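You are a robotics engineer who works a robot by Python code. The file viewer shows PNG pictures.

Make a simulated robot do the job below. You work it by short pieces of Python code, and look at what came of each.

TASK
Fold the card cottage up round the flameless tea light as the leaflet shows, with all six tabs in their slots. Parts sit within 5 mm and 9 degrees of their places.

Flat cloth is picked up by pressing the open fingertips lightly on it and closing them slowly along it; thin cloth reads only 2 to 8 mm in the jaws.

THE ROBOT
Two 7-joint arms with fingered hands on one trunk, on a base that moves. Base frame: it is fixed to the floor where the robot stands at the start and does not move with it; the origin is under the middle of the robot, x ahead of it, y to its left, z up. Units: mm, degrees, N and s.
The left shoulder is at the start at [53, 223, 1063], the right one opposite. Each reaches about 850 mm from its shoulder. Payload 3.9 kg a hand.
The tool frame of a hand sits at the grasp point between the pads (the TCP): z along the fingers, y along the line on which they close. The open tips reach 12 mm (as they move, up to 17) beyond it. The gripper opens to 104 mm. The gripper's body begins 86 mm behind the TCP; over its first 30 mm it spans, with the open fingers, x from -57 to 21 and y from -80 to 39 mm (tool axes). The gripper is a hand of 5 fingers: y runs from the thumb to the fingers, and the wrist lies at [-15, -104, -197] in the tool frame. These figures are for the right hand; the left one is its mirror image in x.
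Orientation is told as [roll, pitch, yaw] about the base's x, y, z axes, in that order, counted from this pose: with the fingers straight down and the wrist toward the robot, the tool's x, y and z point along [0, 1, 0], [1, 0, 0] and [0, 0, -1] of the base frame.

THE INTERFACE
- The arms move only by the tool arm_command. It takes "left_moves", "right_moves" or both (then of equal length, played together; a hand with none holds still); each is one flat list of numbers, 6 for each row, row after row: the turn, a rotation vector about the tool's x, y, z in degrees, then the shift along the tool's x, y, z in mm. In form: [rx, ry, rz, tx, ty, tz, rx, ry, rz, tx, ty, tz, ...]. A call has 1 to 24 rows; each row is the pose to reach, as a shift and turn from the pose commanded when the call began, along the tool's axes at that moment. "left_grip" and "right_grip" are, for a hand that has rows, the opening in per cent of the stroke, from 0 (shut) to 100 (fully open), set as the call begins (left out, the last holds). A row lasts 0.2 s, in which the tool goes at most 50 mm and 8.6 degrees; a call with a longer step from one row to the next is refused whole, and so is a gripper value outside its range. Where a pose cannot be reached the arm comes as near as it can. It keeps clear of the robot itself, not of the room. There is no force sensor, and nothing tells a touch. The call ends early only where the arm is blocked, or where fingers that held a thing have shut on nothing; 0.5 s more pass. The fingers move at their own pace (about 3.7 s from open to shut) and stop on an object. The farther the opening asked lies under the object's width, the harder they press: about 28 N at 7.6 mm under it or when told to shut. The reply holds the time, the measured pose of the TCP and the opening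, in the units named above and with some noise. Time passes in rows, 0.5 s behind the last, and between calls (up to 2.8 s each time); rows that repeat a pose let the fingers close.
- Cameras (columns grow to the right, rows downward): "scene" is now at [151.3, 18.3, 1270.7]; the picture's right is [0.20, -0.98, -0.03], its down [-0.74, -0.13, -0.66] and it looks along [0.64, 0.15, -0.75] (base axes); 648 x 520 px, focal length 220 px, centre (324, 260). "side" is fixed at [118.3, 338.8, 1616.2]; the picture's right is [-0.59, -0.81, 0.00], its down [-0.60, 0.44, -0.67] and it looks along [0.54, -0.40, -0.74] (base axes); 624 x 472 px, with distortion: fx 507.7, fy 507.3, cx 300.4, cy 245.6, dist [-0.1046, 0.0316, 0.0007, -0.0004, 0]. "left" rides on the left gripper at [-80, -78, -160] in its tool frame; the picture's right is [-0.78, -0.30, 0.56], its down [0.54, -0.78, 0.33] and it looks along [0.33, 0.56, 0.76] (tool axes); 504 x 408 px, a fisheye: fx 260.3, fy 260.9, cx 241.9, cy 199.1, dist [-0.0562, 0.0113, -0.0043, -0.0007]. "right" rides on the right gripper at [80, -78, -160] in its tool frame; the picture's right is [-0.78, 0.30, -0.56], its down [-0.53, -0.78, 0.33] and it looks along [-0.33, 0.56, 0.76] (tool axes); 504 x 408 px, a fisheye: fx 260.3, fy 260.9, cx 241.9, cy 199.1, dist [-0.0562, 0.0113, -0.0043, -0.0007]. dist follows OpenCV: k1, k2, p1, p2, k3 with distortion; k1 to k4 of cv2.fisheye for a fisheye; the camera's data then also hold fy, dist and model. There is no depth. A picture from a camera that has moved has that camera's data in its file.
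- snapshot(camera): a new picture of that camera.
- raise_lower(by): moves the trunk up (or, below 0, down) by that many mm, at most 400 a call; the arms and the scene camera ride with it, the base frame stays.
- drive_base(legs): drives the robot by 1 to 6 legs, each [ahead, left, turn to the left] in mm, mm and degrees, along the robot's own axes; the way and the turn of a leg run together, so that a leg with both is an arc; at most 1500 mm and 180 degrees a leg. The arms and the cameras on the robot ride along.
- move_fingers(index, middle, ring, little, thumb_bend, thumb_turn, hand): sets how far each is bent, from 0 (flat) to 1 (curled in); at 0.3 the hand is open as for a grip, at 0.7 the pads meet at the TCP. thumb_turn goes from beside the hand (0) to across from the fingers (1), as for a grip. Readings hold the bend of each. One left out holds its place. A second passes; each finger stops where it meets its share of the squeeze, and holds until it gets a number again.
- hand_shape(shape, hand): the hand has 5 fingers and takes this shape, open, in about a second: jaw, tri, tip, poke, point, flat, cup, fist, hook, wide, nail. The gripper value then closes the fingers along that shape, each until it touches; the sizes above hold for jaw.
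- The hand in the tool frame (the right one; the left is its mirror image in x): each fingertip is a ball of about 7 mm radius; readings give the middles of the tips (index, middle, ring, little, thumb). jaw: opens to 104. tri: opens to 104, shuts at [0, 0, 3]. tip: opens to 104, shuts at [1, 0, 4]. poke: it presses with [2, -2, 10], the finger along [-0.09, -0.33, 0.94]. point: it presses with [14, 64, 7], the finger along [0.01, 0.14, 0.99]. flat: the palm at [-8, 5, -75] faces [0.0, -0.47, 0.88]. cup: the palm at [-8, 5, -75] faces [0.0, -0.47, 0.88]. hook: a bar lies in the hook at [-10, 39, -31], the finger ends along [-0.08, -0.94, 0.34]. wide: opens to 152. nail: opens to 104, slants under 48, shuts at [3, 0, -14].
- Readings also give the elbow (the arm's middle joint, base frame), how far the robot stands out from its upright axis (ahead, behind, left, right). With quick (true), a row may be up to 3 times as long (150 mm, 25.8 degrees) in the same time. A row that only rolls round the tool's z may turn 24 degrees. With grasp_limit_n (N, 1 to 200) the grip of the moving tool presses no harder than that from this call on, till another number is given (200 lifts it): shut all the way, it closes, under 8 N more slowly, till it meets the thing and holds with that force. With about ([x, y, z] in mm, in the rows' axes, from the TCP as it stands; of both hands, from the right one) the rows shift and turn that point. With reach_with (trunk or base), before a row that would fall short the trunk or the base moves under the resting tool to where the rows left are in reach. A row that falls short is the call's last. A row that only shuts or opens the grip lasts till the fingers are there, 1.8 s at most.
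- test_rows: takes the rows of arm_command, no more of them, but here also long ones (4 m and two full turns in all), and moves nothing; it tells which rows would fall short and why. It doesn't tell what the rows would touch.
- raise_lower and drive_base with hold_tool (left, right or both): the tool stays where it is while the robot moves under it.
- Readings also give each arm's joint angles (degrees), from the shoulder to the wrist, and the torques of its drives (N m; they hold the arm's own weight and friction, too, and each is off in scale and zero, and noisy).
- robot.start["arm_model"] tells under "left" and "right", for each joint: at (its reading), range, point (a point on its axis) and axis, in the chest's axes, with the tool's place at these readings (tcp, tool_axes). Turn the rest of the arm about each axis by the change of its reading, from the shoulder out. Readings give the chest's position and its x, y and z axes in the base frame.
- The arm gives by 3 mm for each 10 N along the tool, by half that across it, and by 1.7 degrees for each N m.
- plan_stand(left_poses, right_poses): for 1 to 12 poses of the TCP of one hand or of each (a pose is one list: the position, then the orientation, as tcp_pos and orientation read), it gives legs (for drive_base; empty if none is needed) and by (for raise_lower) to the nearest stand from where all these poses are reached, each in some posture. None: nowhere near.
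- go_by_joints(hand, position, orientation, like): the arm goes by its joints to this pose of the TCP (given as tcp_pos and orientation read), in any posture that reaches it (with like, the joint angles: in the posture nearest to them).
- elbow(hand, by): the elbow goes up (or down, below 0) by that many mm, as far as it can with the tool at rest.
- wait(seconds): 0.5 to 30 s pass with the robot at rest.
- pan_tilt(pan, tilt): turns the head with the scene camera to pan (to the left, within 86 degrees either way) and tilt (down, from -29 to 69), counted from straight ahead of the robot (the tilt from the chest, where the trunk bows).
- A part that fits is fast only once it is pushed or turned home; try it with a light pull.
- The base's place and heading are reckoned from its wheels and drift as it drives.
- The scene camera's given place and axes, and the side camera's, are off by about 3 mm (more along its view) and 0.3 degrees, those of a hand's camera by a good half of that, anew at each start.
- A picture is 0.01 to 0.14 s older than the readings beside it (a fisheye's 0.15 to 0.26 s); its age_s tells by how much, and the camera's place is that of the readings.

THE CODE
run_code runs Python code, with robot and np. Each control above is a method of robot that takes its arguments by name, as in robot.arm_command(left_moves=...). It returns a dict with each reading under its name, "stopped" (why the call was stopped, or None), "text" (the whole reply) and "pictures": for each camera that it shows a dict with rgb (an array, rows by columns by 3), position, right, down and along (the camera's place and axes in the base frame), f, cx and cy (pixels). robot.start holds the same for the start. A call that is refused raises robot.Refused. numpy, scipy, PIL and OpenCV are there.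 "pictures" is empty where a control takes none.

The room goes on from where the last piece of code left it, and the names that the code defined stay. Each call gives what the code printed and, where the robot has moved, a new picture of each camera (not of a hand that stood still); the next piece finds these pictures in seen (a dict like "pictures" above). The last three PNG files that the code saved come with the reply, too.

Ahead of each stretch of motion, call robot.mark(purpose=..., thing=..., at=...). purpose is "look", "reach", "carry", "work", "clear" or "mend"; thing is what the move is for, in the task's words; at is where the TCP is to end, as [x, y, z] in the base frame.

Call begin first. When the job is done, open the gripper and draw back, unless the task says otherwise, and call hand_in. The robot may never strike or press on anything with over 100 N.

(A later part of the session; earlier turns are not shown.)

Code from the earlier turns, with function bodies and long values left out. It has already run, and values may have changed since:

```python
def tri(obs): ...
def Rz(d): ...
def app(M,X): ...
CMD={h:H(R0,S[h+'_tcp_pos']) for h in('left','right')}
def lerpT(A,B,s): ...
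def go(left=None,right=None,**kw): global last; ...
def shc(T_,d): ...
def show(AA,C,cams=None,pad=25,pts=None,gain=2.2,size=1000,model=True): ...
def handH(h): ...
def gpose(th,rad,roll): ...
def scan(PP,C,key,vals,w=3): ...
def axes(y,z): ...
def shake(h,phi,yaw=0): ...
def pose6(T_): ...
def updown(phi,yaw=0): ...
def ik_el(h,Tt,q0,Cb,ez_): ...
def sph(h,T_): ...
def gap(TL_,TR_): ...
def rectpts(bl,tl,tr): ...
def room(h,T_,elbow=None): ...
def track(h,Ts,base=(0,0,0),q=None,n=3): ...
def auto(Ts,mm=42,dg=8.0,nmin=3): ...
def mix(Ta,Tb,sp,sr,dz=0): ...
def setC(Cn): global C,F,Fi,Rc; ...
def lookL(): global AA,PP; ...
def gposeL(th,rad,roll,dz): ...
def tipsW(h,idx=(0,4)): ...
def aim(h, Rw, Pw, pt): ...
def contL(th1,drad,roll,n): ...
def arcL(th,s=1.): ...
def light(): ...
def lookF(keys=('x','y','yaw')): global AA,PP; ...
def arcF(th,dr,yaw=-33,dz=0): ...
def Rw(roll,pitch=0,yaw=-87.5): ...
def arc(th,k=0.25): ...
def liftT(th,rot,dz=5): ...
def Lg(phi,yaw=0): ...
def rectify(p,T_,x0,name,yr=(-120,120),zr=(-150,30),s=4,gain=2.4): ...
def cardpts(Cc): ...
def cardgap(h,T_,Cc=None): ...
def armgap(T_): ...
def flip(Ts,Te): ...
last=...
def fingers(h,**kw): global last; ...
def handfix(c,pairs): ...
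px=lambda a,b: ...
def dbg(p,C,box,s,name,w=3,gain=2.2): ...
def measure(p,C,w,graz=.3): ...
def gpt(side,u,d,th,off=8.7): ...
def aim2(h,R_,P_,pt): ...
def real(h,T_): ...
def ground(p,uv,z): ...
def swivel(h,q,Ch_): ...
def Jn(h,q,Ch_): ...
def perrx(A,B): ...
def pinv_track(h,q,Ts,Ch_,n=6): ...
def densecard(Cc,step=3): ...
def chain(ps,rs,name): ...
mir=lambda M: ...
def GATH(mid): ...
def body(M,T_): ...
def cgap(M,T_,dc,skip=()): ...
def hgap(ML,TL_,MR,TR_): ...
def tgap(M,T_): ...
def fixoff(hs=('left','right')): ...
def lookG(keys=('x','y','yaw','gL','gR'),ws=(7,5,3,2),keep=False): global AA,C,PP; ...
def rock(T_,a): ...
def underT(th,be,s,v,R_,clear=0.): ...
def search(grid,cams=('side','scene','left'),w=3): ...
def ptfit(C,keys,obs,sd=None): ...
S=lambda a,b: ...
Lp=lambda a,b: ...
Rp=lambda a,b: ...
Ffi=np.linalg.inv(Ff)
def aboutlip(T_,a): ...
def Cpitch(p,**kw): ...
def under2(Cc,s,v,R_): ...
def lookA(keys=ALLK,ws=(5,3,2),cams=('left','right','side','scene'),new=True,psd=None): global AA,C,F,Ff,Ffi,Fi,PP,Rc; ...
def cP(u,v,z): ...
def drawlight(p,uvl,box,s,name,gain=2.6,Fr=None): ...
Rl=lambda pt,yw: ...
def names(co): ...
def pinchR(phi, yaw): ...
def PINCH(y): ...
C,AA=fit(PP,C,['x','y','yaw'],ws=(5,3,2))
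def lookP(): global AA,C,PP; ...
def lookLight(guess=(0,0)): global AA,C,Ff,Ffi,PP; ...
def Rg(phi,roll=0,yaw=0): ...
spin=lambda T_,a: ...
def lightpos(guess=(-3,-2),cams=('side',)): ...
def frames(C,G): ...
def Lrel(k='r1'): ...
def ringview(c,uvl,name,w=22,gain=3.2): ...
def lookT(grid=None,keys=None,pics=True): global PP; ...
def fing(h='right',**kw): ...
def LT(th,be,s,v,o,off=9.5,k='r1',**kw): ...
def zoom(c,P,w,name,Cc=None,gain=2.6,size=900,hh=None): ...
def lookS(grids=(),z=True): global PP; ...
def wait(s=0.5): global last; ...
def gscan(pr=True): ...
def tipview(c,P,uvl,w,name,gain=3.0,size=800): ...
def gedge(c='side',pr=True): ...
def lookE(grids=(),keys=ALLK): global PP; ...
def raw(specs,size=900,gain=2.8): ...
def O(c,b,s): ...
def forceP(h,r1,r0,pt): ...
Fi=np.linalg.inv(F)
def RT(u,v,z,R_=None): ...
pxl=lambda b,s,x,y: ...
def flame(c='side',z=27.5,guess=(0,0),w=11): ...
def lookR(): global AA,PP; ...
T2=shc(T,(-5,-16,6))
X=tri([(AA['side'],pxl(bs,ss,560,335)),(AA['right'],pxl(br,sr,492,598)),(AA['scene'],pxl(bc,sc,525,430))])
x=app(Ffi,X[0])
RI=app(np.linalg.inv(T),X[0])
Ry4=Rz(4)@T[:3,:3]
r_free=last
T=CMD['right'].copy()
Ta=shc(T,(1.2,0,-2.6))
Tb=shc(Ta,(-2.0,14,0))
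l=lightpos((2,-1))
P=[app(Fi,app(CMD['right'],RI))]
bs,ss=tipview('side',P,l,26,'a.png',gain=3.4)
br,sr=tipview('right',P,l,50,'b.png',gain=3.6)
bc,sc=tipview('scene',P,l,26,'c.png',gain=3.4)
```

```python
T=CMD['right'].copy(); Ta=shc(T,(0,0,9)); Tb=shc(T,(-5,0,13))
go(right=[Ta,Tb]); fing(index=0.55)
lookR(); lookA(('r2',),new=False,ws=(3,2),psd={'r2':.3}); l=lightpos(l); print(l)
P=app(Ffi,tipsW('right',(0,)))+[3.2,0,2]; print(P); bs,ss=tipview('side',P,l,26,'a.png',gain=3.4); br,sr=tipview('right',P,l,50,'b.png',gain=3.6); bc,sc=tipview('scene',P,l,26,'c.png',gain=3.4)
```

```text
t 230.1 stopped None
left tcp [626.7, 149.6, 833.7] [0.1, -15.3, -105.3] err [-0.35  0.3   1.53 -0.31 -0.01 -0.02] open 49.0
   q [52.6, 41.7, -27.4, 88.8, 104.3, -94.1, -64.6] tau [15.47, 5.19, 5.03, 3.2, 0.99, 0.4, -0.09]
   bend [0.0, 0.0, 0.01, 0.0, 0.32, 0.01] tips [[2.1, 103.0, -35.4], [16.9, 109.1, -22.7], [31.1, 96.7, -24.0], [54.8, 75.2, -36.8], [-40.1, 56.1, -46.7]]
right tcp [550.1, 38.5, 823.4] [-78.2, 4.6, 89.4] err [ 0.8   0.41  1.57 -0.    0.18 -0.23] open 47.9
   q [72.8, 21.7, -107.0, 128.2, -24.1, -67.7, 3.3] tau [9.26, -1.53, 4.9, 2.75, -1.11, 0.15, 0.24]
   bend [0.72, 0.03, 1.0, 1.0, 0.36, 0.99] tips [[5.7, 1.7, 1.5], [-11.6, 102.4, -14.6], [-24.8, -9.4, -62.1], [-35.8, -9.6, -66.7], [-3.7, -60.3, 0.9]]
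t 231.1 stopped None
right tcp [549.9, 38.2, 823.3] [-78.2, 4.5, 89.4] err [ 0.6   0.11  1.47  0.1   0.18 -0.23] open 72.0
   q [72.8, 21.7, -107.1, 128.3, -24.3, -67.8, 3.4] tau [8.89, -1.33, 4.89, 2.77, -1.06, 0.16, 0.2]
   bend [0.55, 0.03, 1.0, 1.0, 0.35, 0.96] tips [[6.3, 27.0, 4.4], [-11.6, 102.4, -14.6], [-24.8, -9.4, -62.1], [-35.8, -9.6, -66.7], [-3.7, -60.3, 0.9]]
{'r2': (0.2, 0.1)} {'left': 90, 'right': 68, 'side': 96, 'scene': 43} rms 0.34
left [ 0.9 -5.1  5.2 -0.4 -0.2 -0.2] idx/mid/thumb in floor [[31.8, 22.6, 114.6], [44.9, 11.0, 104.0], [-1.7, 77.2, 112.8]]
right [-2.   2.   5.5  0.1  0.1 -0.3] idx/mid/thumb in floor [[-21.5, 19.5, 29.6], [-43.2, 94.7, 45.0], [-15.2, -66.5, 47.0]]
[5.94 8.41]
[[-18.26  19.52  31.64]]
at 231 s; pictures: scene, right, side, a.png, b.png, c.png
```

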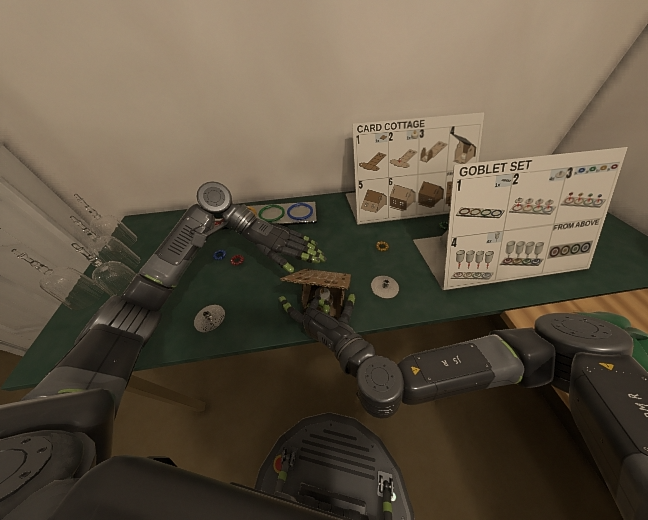

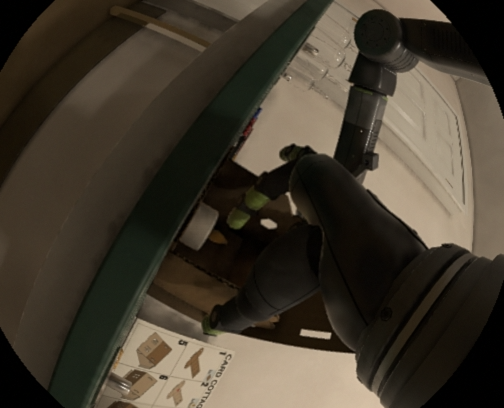

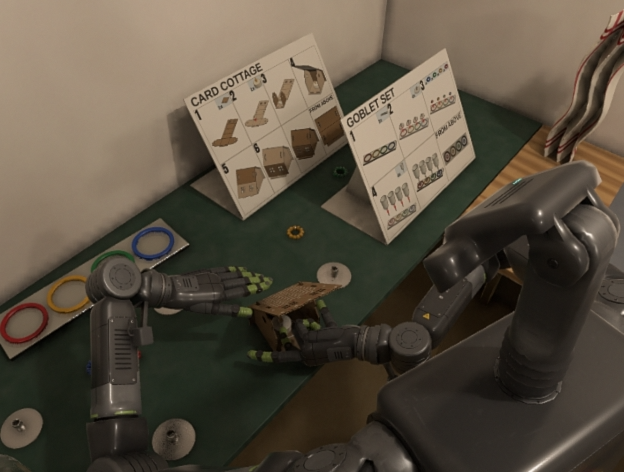

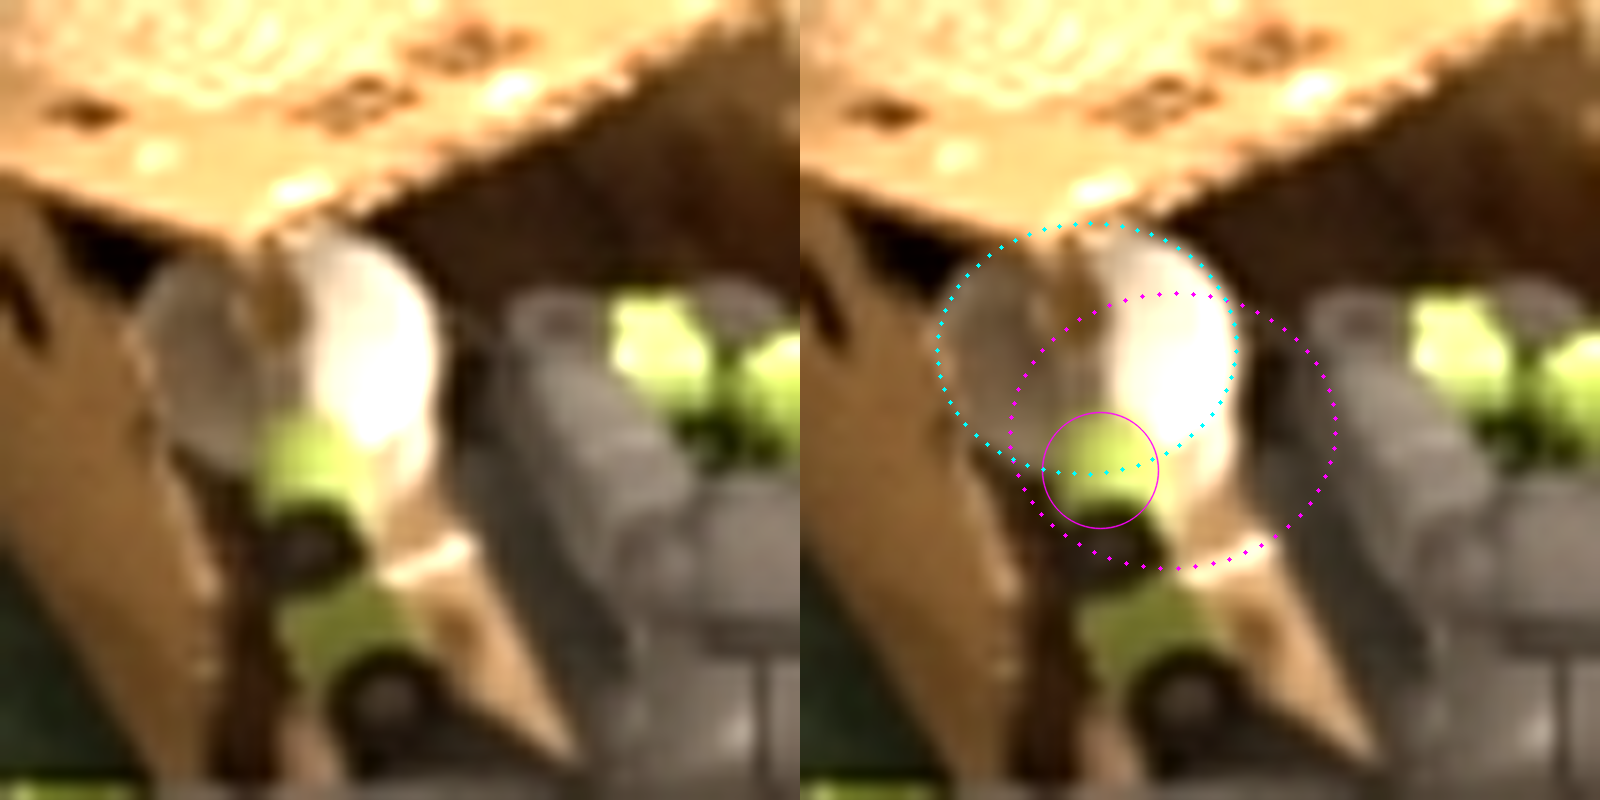

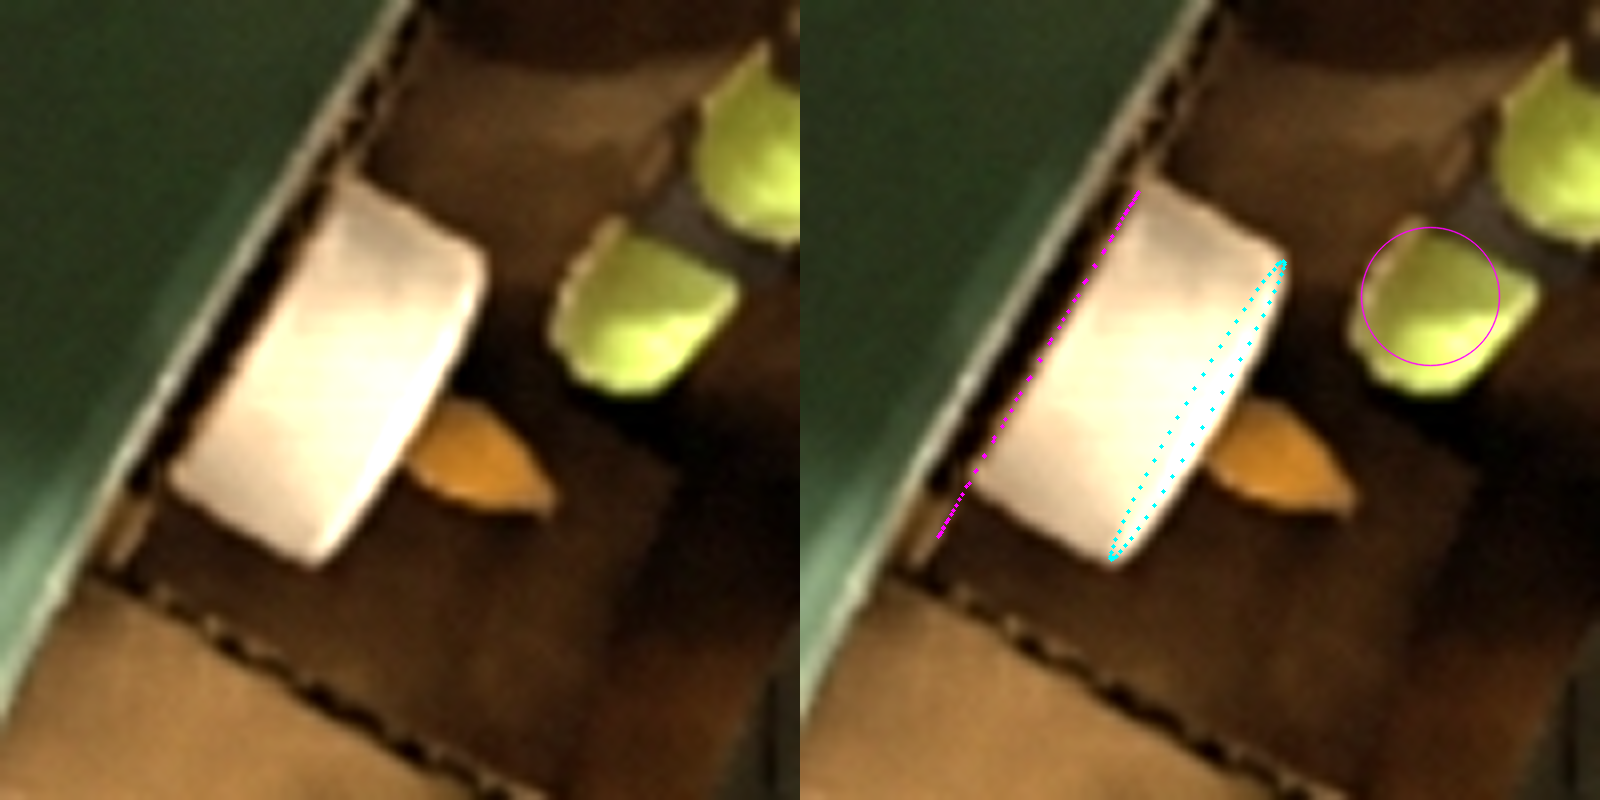

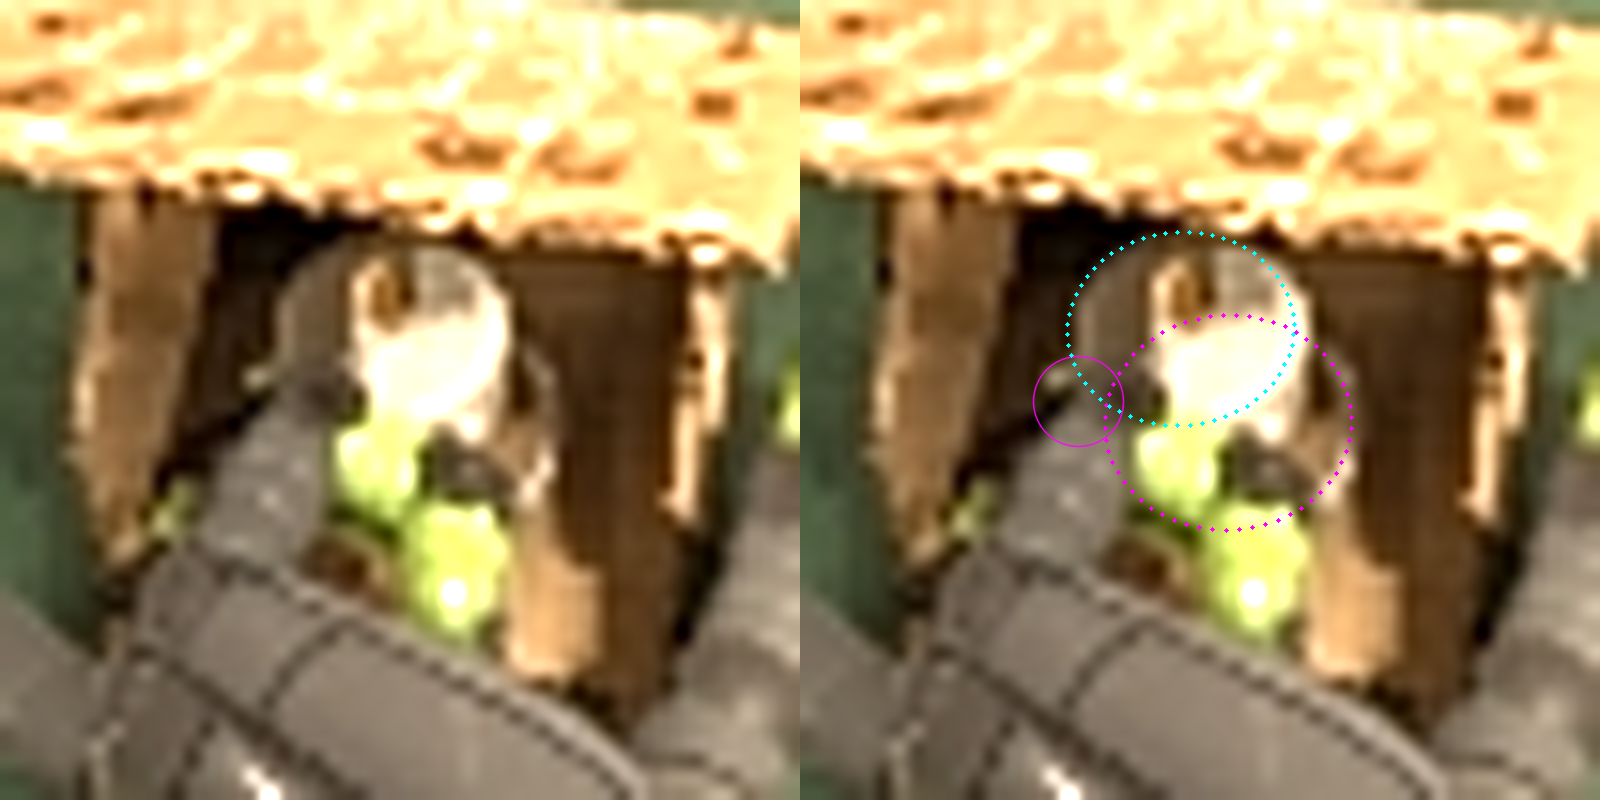

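```python
X=tri([(AA['side'],pxl(bs,ss,308,468)),(AA['right'],pxl(br,sr,625,322))]); x=app(Ffi,X[0]); print(x,X[1])
T=CMD['right'].copy(); RI=app(np.linalg.inv(T),X[0]); print(RI)
Ta=RT(-4.2,19.7,30); Tb=RT(-4.2,19.7,24.6); r_free=last
robot.mark(purpose='mend',thing='flameless tea light',at=[float(x) for x in Tb[:3,3]])
go(right=[lerpT(T,Ta,.65),Ta,Tb,Tb]); print(forceP('right',last,r_free,RI))
lookR(); lookA(('r2',),new=False,ws=(3,2),psd={'r2':.3}); l=lightpos(l); print(l)
P=[app(Fi,app(CMD['right'],RI))]; bs,ss=tipview('side',P,l,26,'a.png',gain=3.4); br,sr=tipview('right',P,l,50,'b.png',gain=3.6); bc,sc=tipview('scene',P,l,26,'c.png',gain=3.4)
```

```text
[-17.91  17.76  31.94] [array([ 0.2, -0.5]), array([ 0. , -1.2])]
[ 1.78 23.83  3.18]
t 232.4 stopped None
left tcp [626.7, 149.6, 833.7] [0.1, -15.3, -105.3] err [-0.35  0.3   1.53 -0.31 -0.01 -0.02] open 49.0
   q [52.6, 41.7, -27.4, 88.7, 104.3, -94.1, -64.7] tau [15.42, 5.25, 4.79, 3.07, 1.0, 0.39, -0.07]
   bend [0.0, 0.0, 0.01, 0.0, 0.32, 0.01] tips [[2.1, 103.0, -35.4], [16.9, 109.1, -22.7], [31.1, 96.7, -24.0], [54.8, 75.2, -36.8], [-40.1, 56.1, -46.7]]
right tcp [565.0, 37.3, 814.2] [-78.4, 4.5, 89.4] err [ 1.86 -1.33 -0.25  0.09 -0.02 -0.21] open 72.2
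   q [72.6, 22.1, -106.5, 125.2, -24.7, -64.5, 4.4] tau [7.86, -0.55, 4.2, 2.41, -0.61, 0.21, 0.33]
   bend [0.55, 0.03, 1.0, 1.0, 0.35, 0.96] tips [[6.1, 25.9, 2.5], [-11.6, 102.4, -14.6], [-24.8, -9.4, -62.1], [-35.8, -9.6, -66.7], [-3.7, -60.3, 0.9]]
(array([ 0. , -0.2,  2.2]), array([0.9, 0.7, 0.4]))
{'r2': (0.2, 0.1)} {'left': 75, 'right': 57, 'side': 81, 'scene': 34} rms 0.35
left [ 0.9 -5.8  4.8 -0.4 -0.2 -0.1] idx/mid/thumb in floor [[31.9, 21.9, 114.1], [45.0, 10.3, 103.6], [-1.7, 76.4, 112.4]]
right [-1.7  1.7  5.3  0.2 -0.1 -0.4] idx/mid/thumb in floor [[-9.1, 20.0, 22.8], [-29.1, 96.4, 37.5], [-1.3, -64.8, 39.3]]
[5.97 8.39]
at 232 s; pictures: scene, right, side, a.png, b.png, c.png
```

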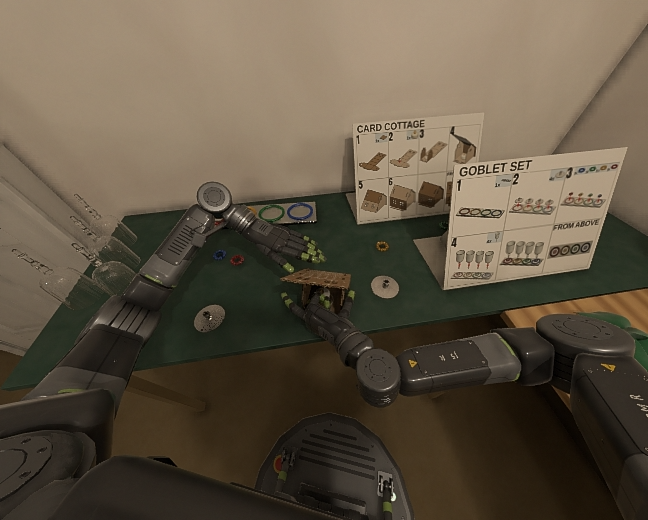

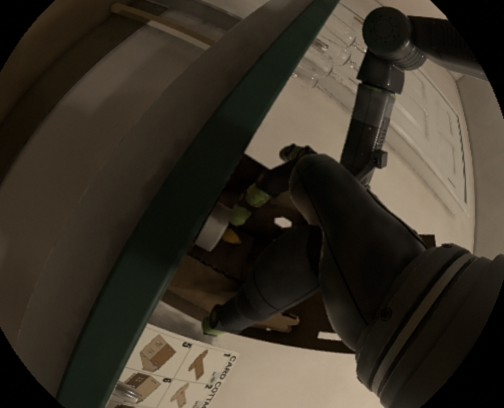

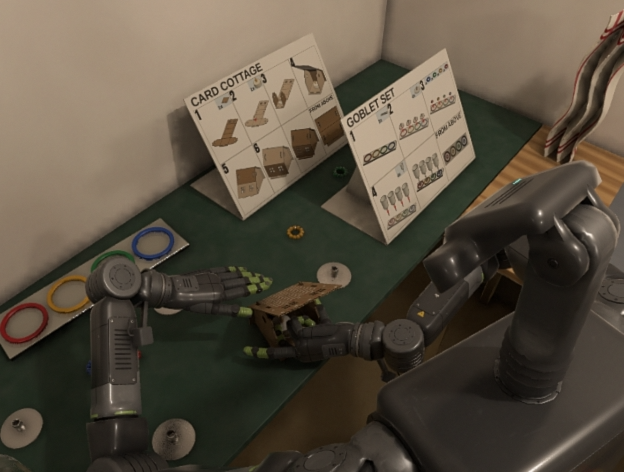

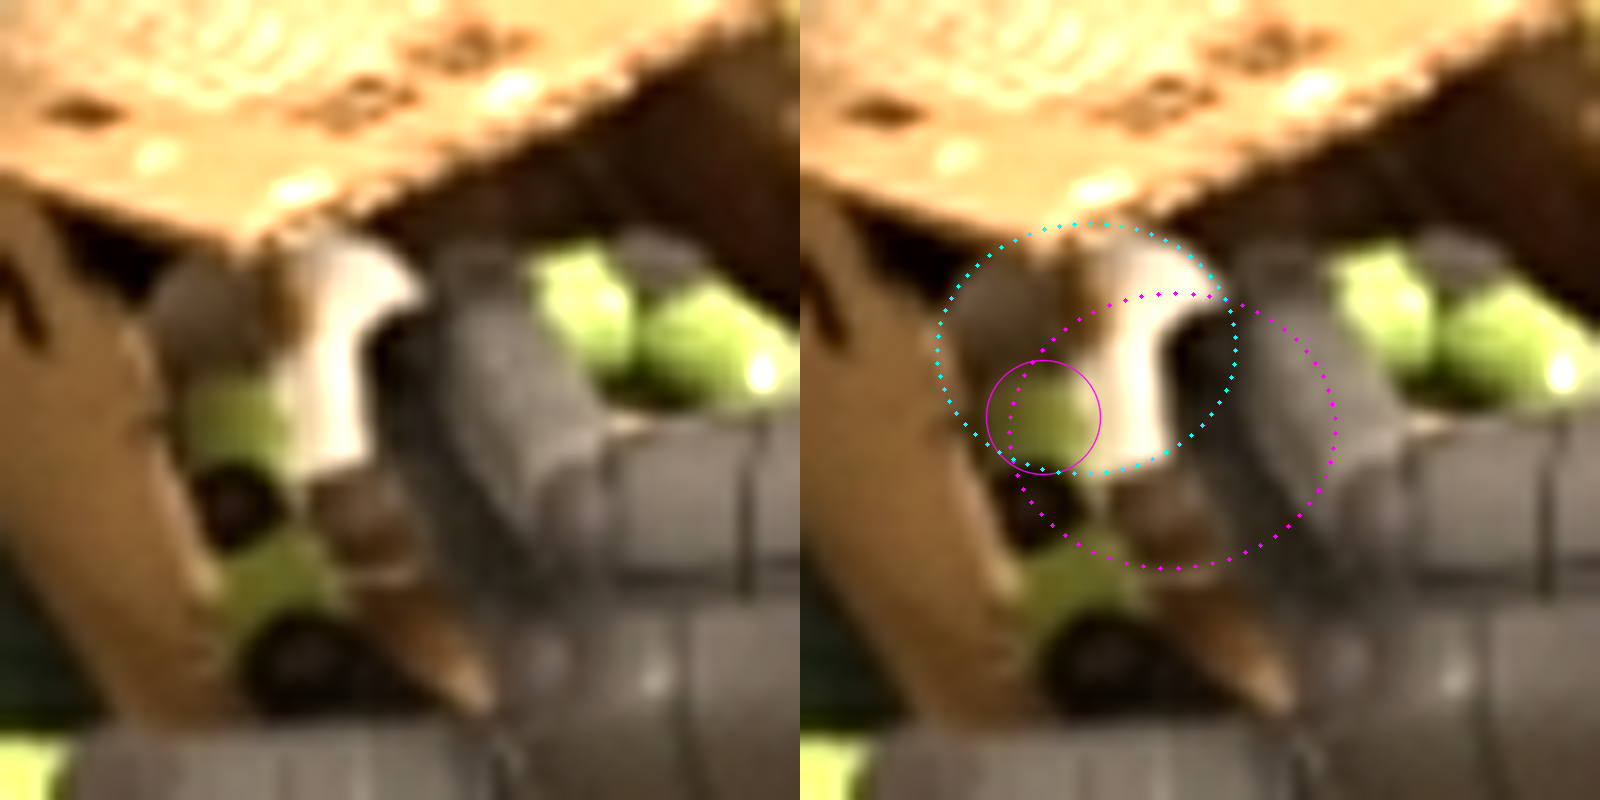

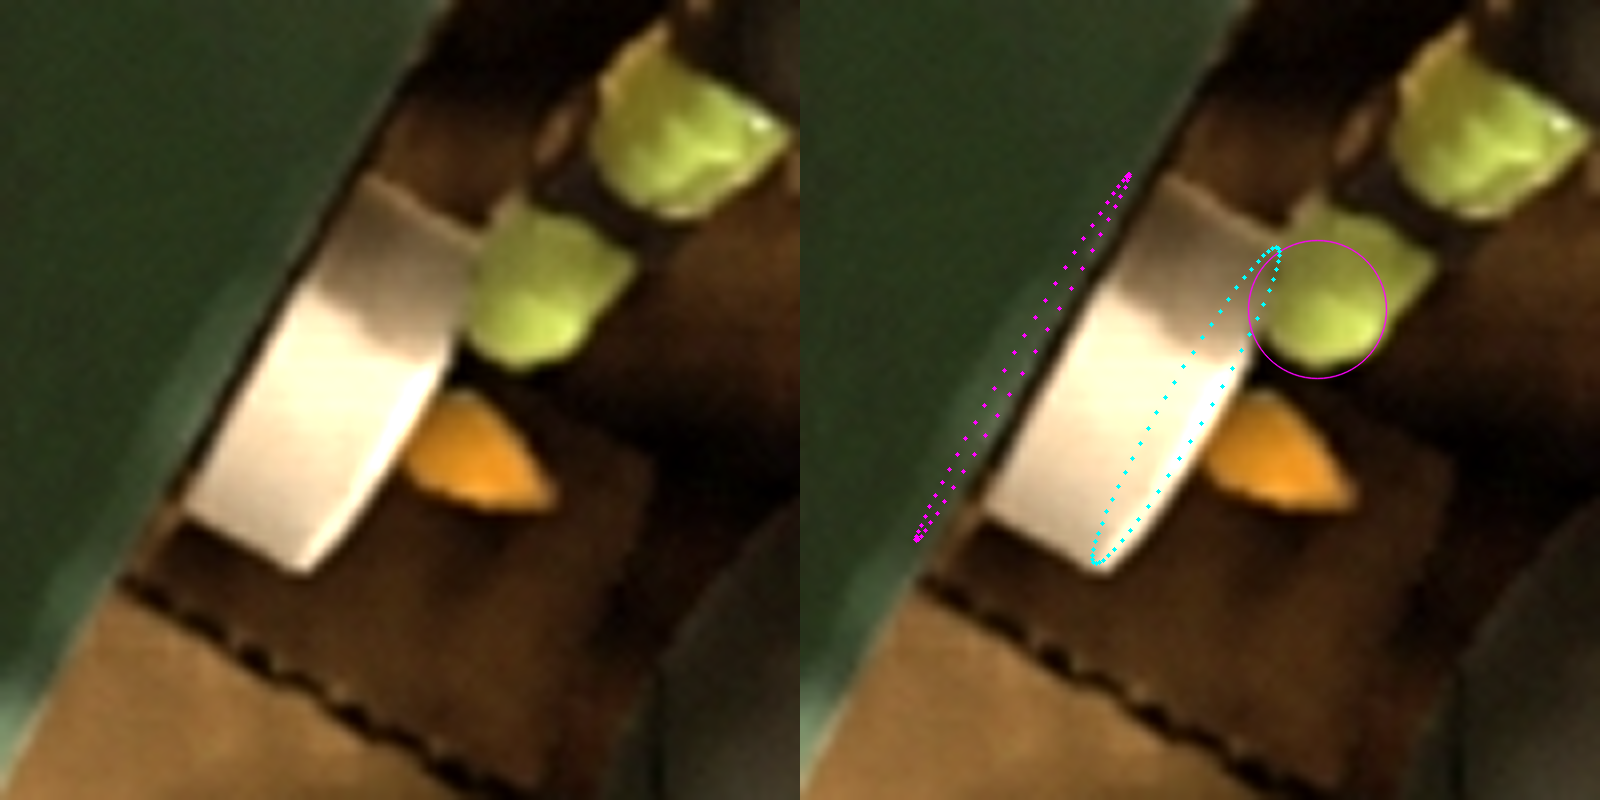

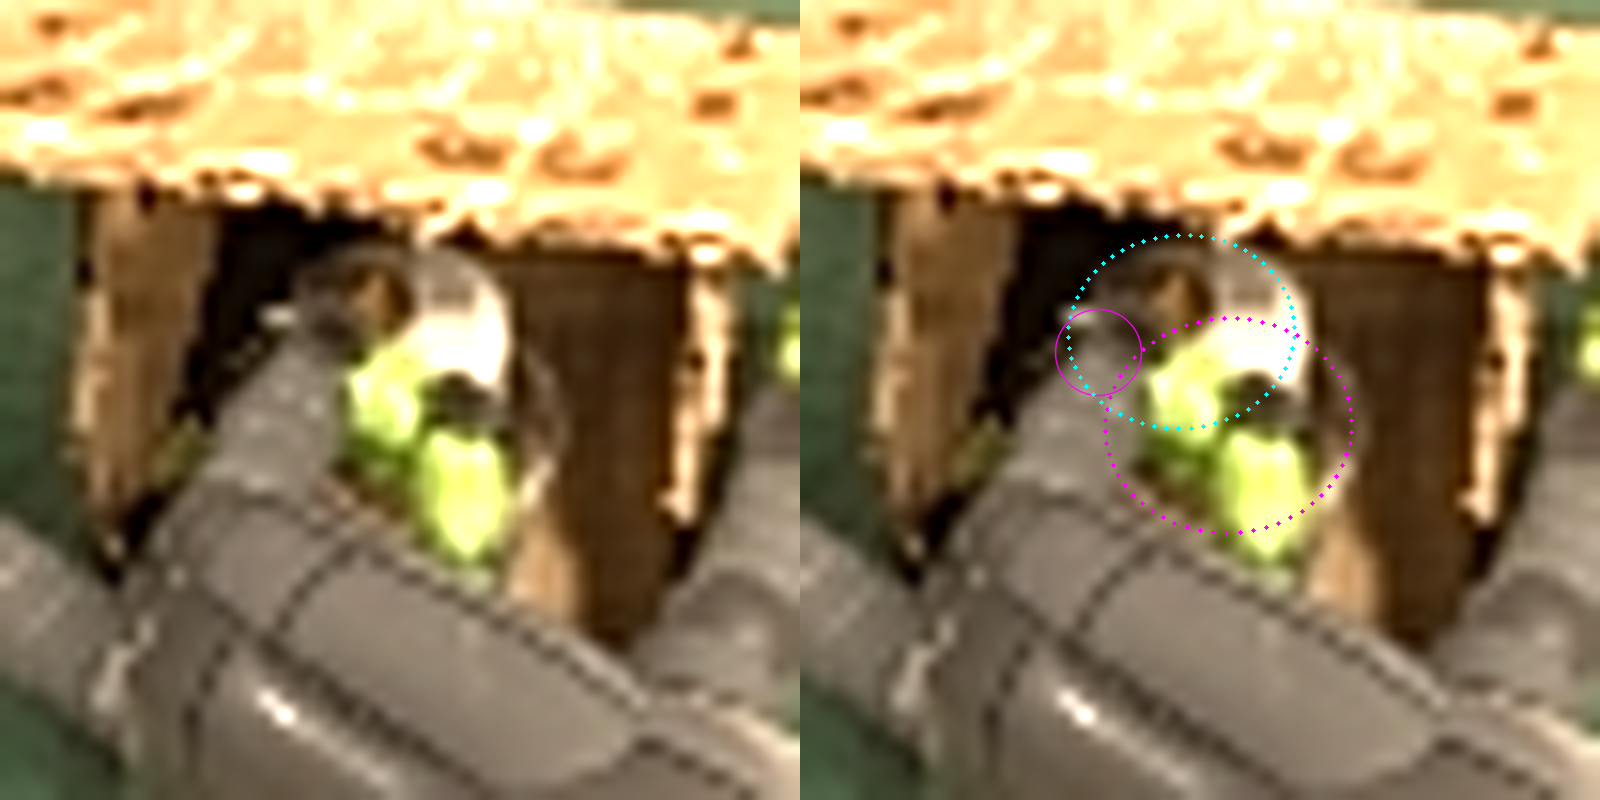

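```python
def lookLt(g):
    global l,bs,ss,br,sr,bc,sc
    lookR(); lookA(('r2',),new=False,ws=(3,2),psd={'r2':.3}); l=lightpos(g); l=lightpos(l); print(l)
    P=[app(Fi,app(CMD['right'],RI))]; bs,ss=tipview('side',P,l,26,'a.png',gain=3.4); br,sr=tipview('right',P,l,50,'b.png',gain=3.6); bc,sc=tipview('scene',P,l,26,'c.png',gain=3.4)
T=CMD['right'].copy(); Tb=shc(T,(-5,-7.5,0))
go(right=[lerpT(T,Tb,x) for x in(.4,.85,1)]); print(forceP('right',last,r_free,RI)); lookLt((1,1))
```

```text
t 233.6 stopped None
left tcp [626.7, 149.4, 833.7] [0.1, -15.3, -105.3] err [-0.35  0.1   1.53 -0.31 -0.01 -0.02] open 49.0
   q [52.6, 41.7, -27.4, 88.7, 104.3, -94.2, -64.7] tau [15.3, 5.8, 5.17, 3.66, 1.0, 0.4, -0.06]
   bend [0.0, 0.0, 0.01, 0.0, 0.32, 0.01] tips [[2.1, 103.0, -35.4], [16.9, 109.1, -22.7], [31.1, 96.7, -24.0], [54.8, 75.2, -36.8], [-40.1, 56.1, -46.7]]
right tcp [559.3, 32.5, 814.3] [-78.1, 4.5, 89.4] err [ 1.9   0.82 -0.15  0.1   0.28 -0.24] open 70.1
   q [72.3, 23.3, -106.8, 126.8, -25.2, -64.9, 4.1] tau [8.87, -0.48, 4.65, 2.83, -0.85, 0.22, 0.2]
   bend [0.58, 0.03, 1.0, 1.0, 0.35, 0.96] tips [[5.6, 23.8, 2.5], [-11.6, 102.4, -14.6], [-24.8, -9.4, -62.1], [-35.8, -9.6, -66.7], [-3.7, -60.3, 0.9]]
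(array([0.5, 0.3, 0.7]), array([0.9, 0.7, 0.4]))
{'r2': (0.2, 0.1)} {'left': 77, 'right': 73, 'side': 88, 'scene': 37} rms 0.36
left [ 0.9 -6.   4.6 -0.4 -0.1 -0.2] idx/mid/thumb in floor [[32.0, 21.7, 114.0], [45.0, 10.1, 103.4], [-1.6, 76.3, 112.3]]
right [-0.5  2.2  3.6  0.3  0.1 -0.3] idx/mid/thumb in floor [[-12.7, 11.0, 21.8], [-33.1, 89.4, 36.1], [-5.0, -71.7, 37.5]]
[1.41 0.02]
at 234 s; pictures: scene, right, side, a.png, b.png, c.png
```

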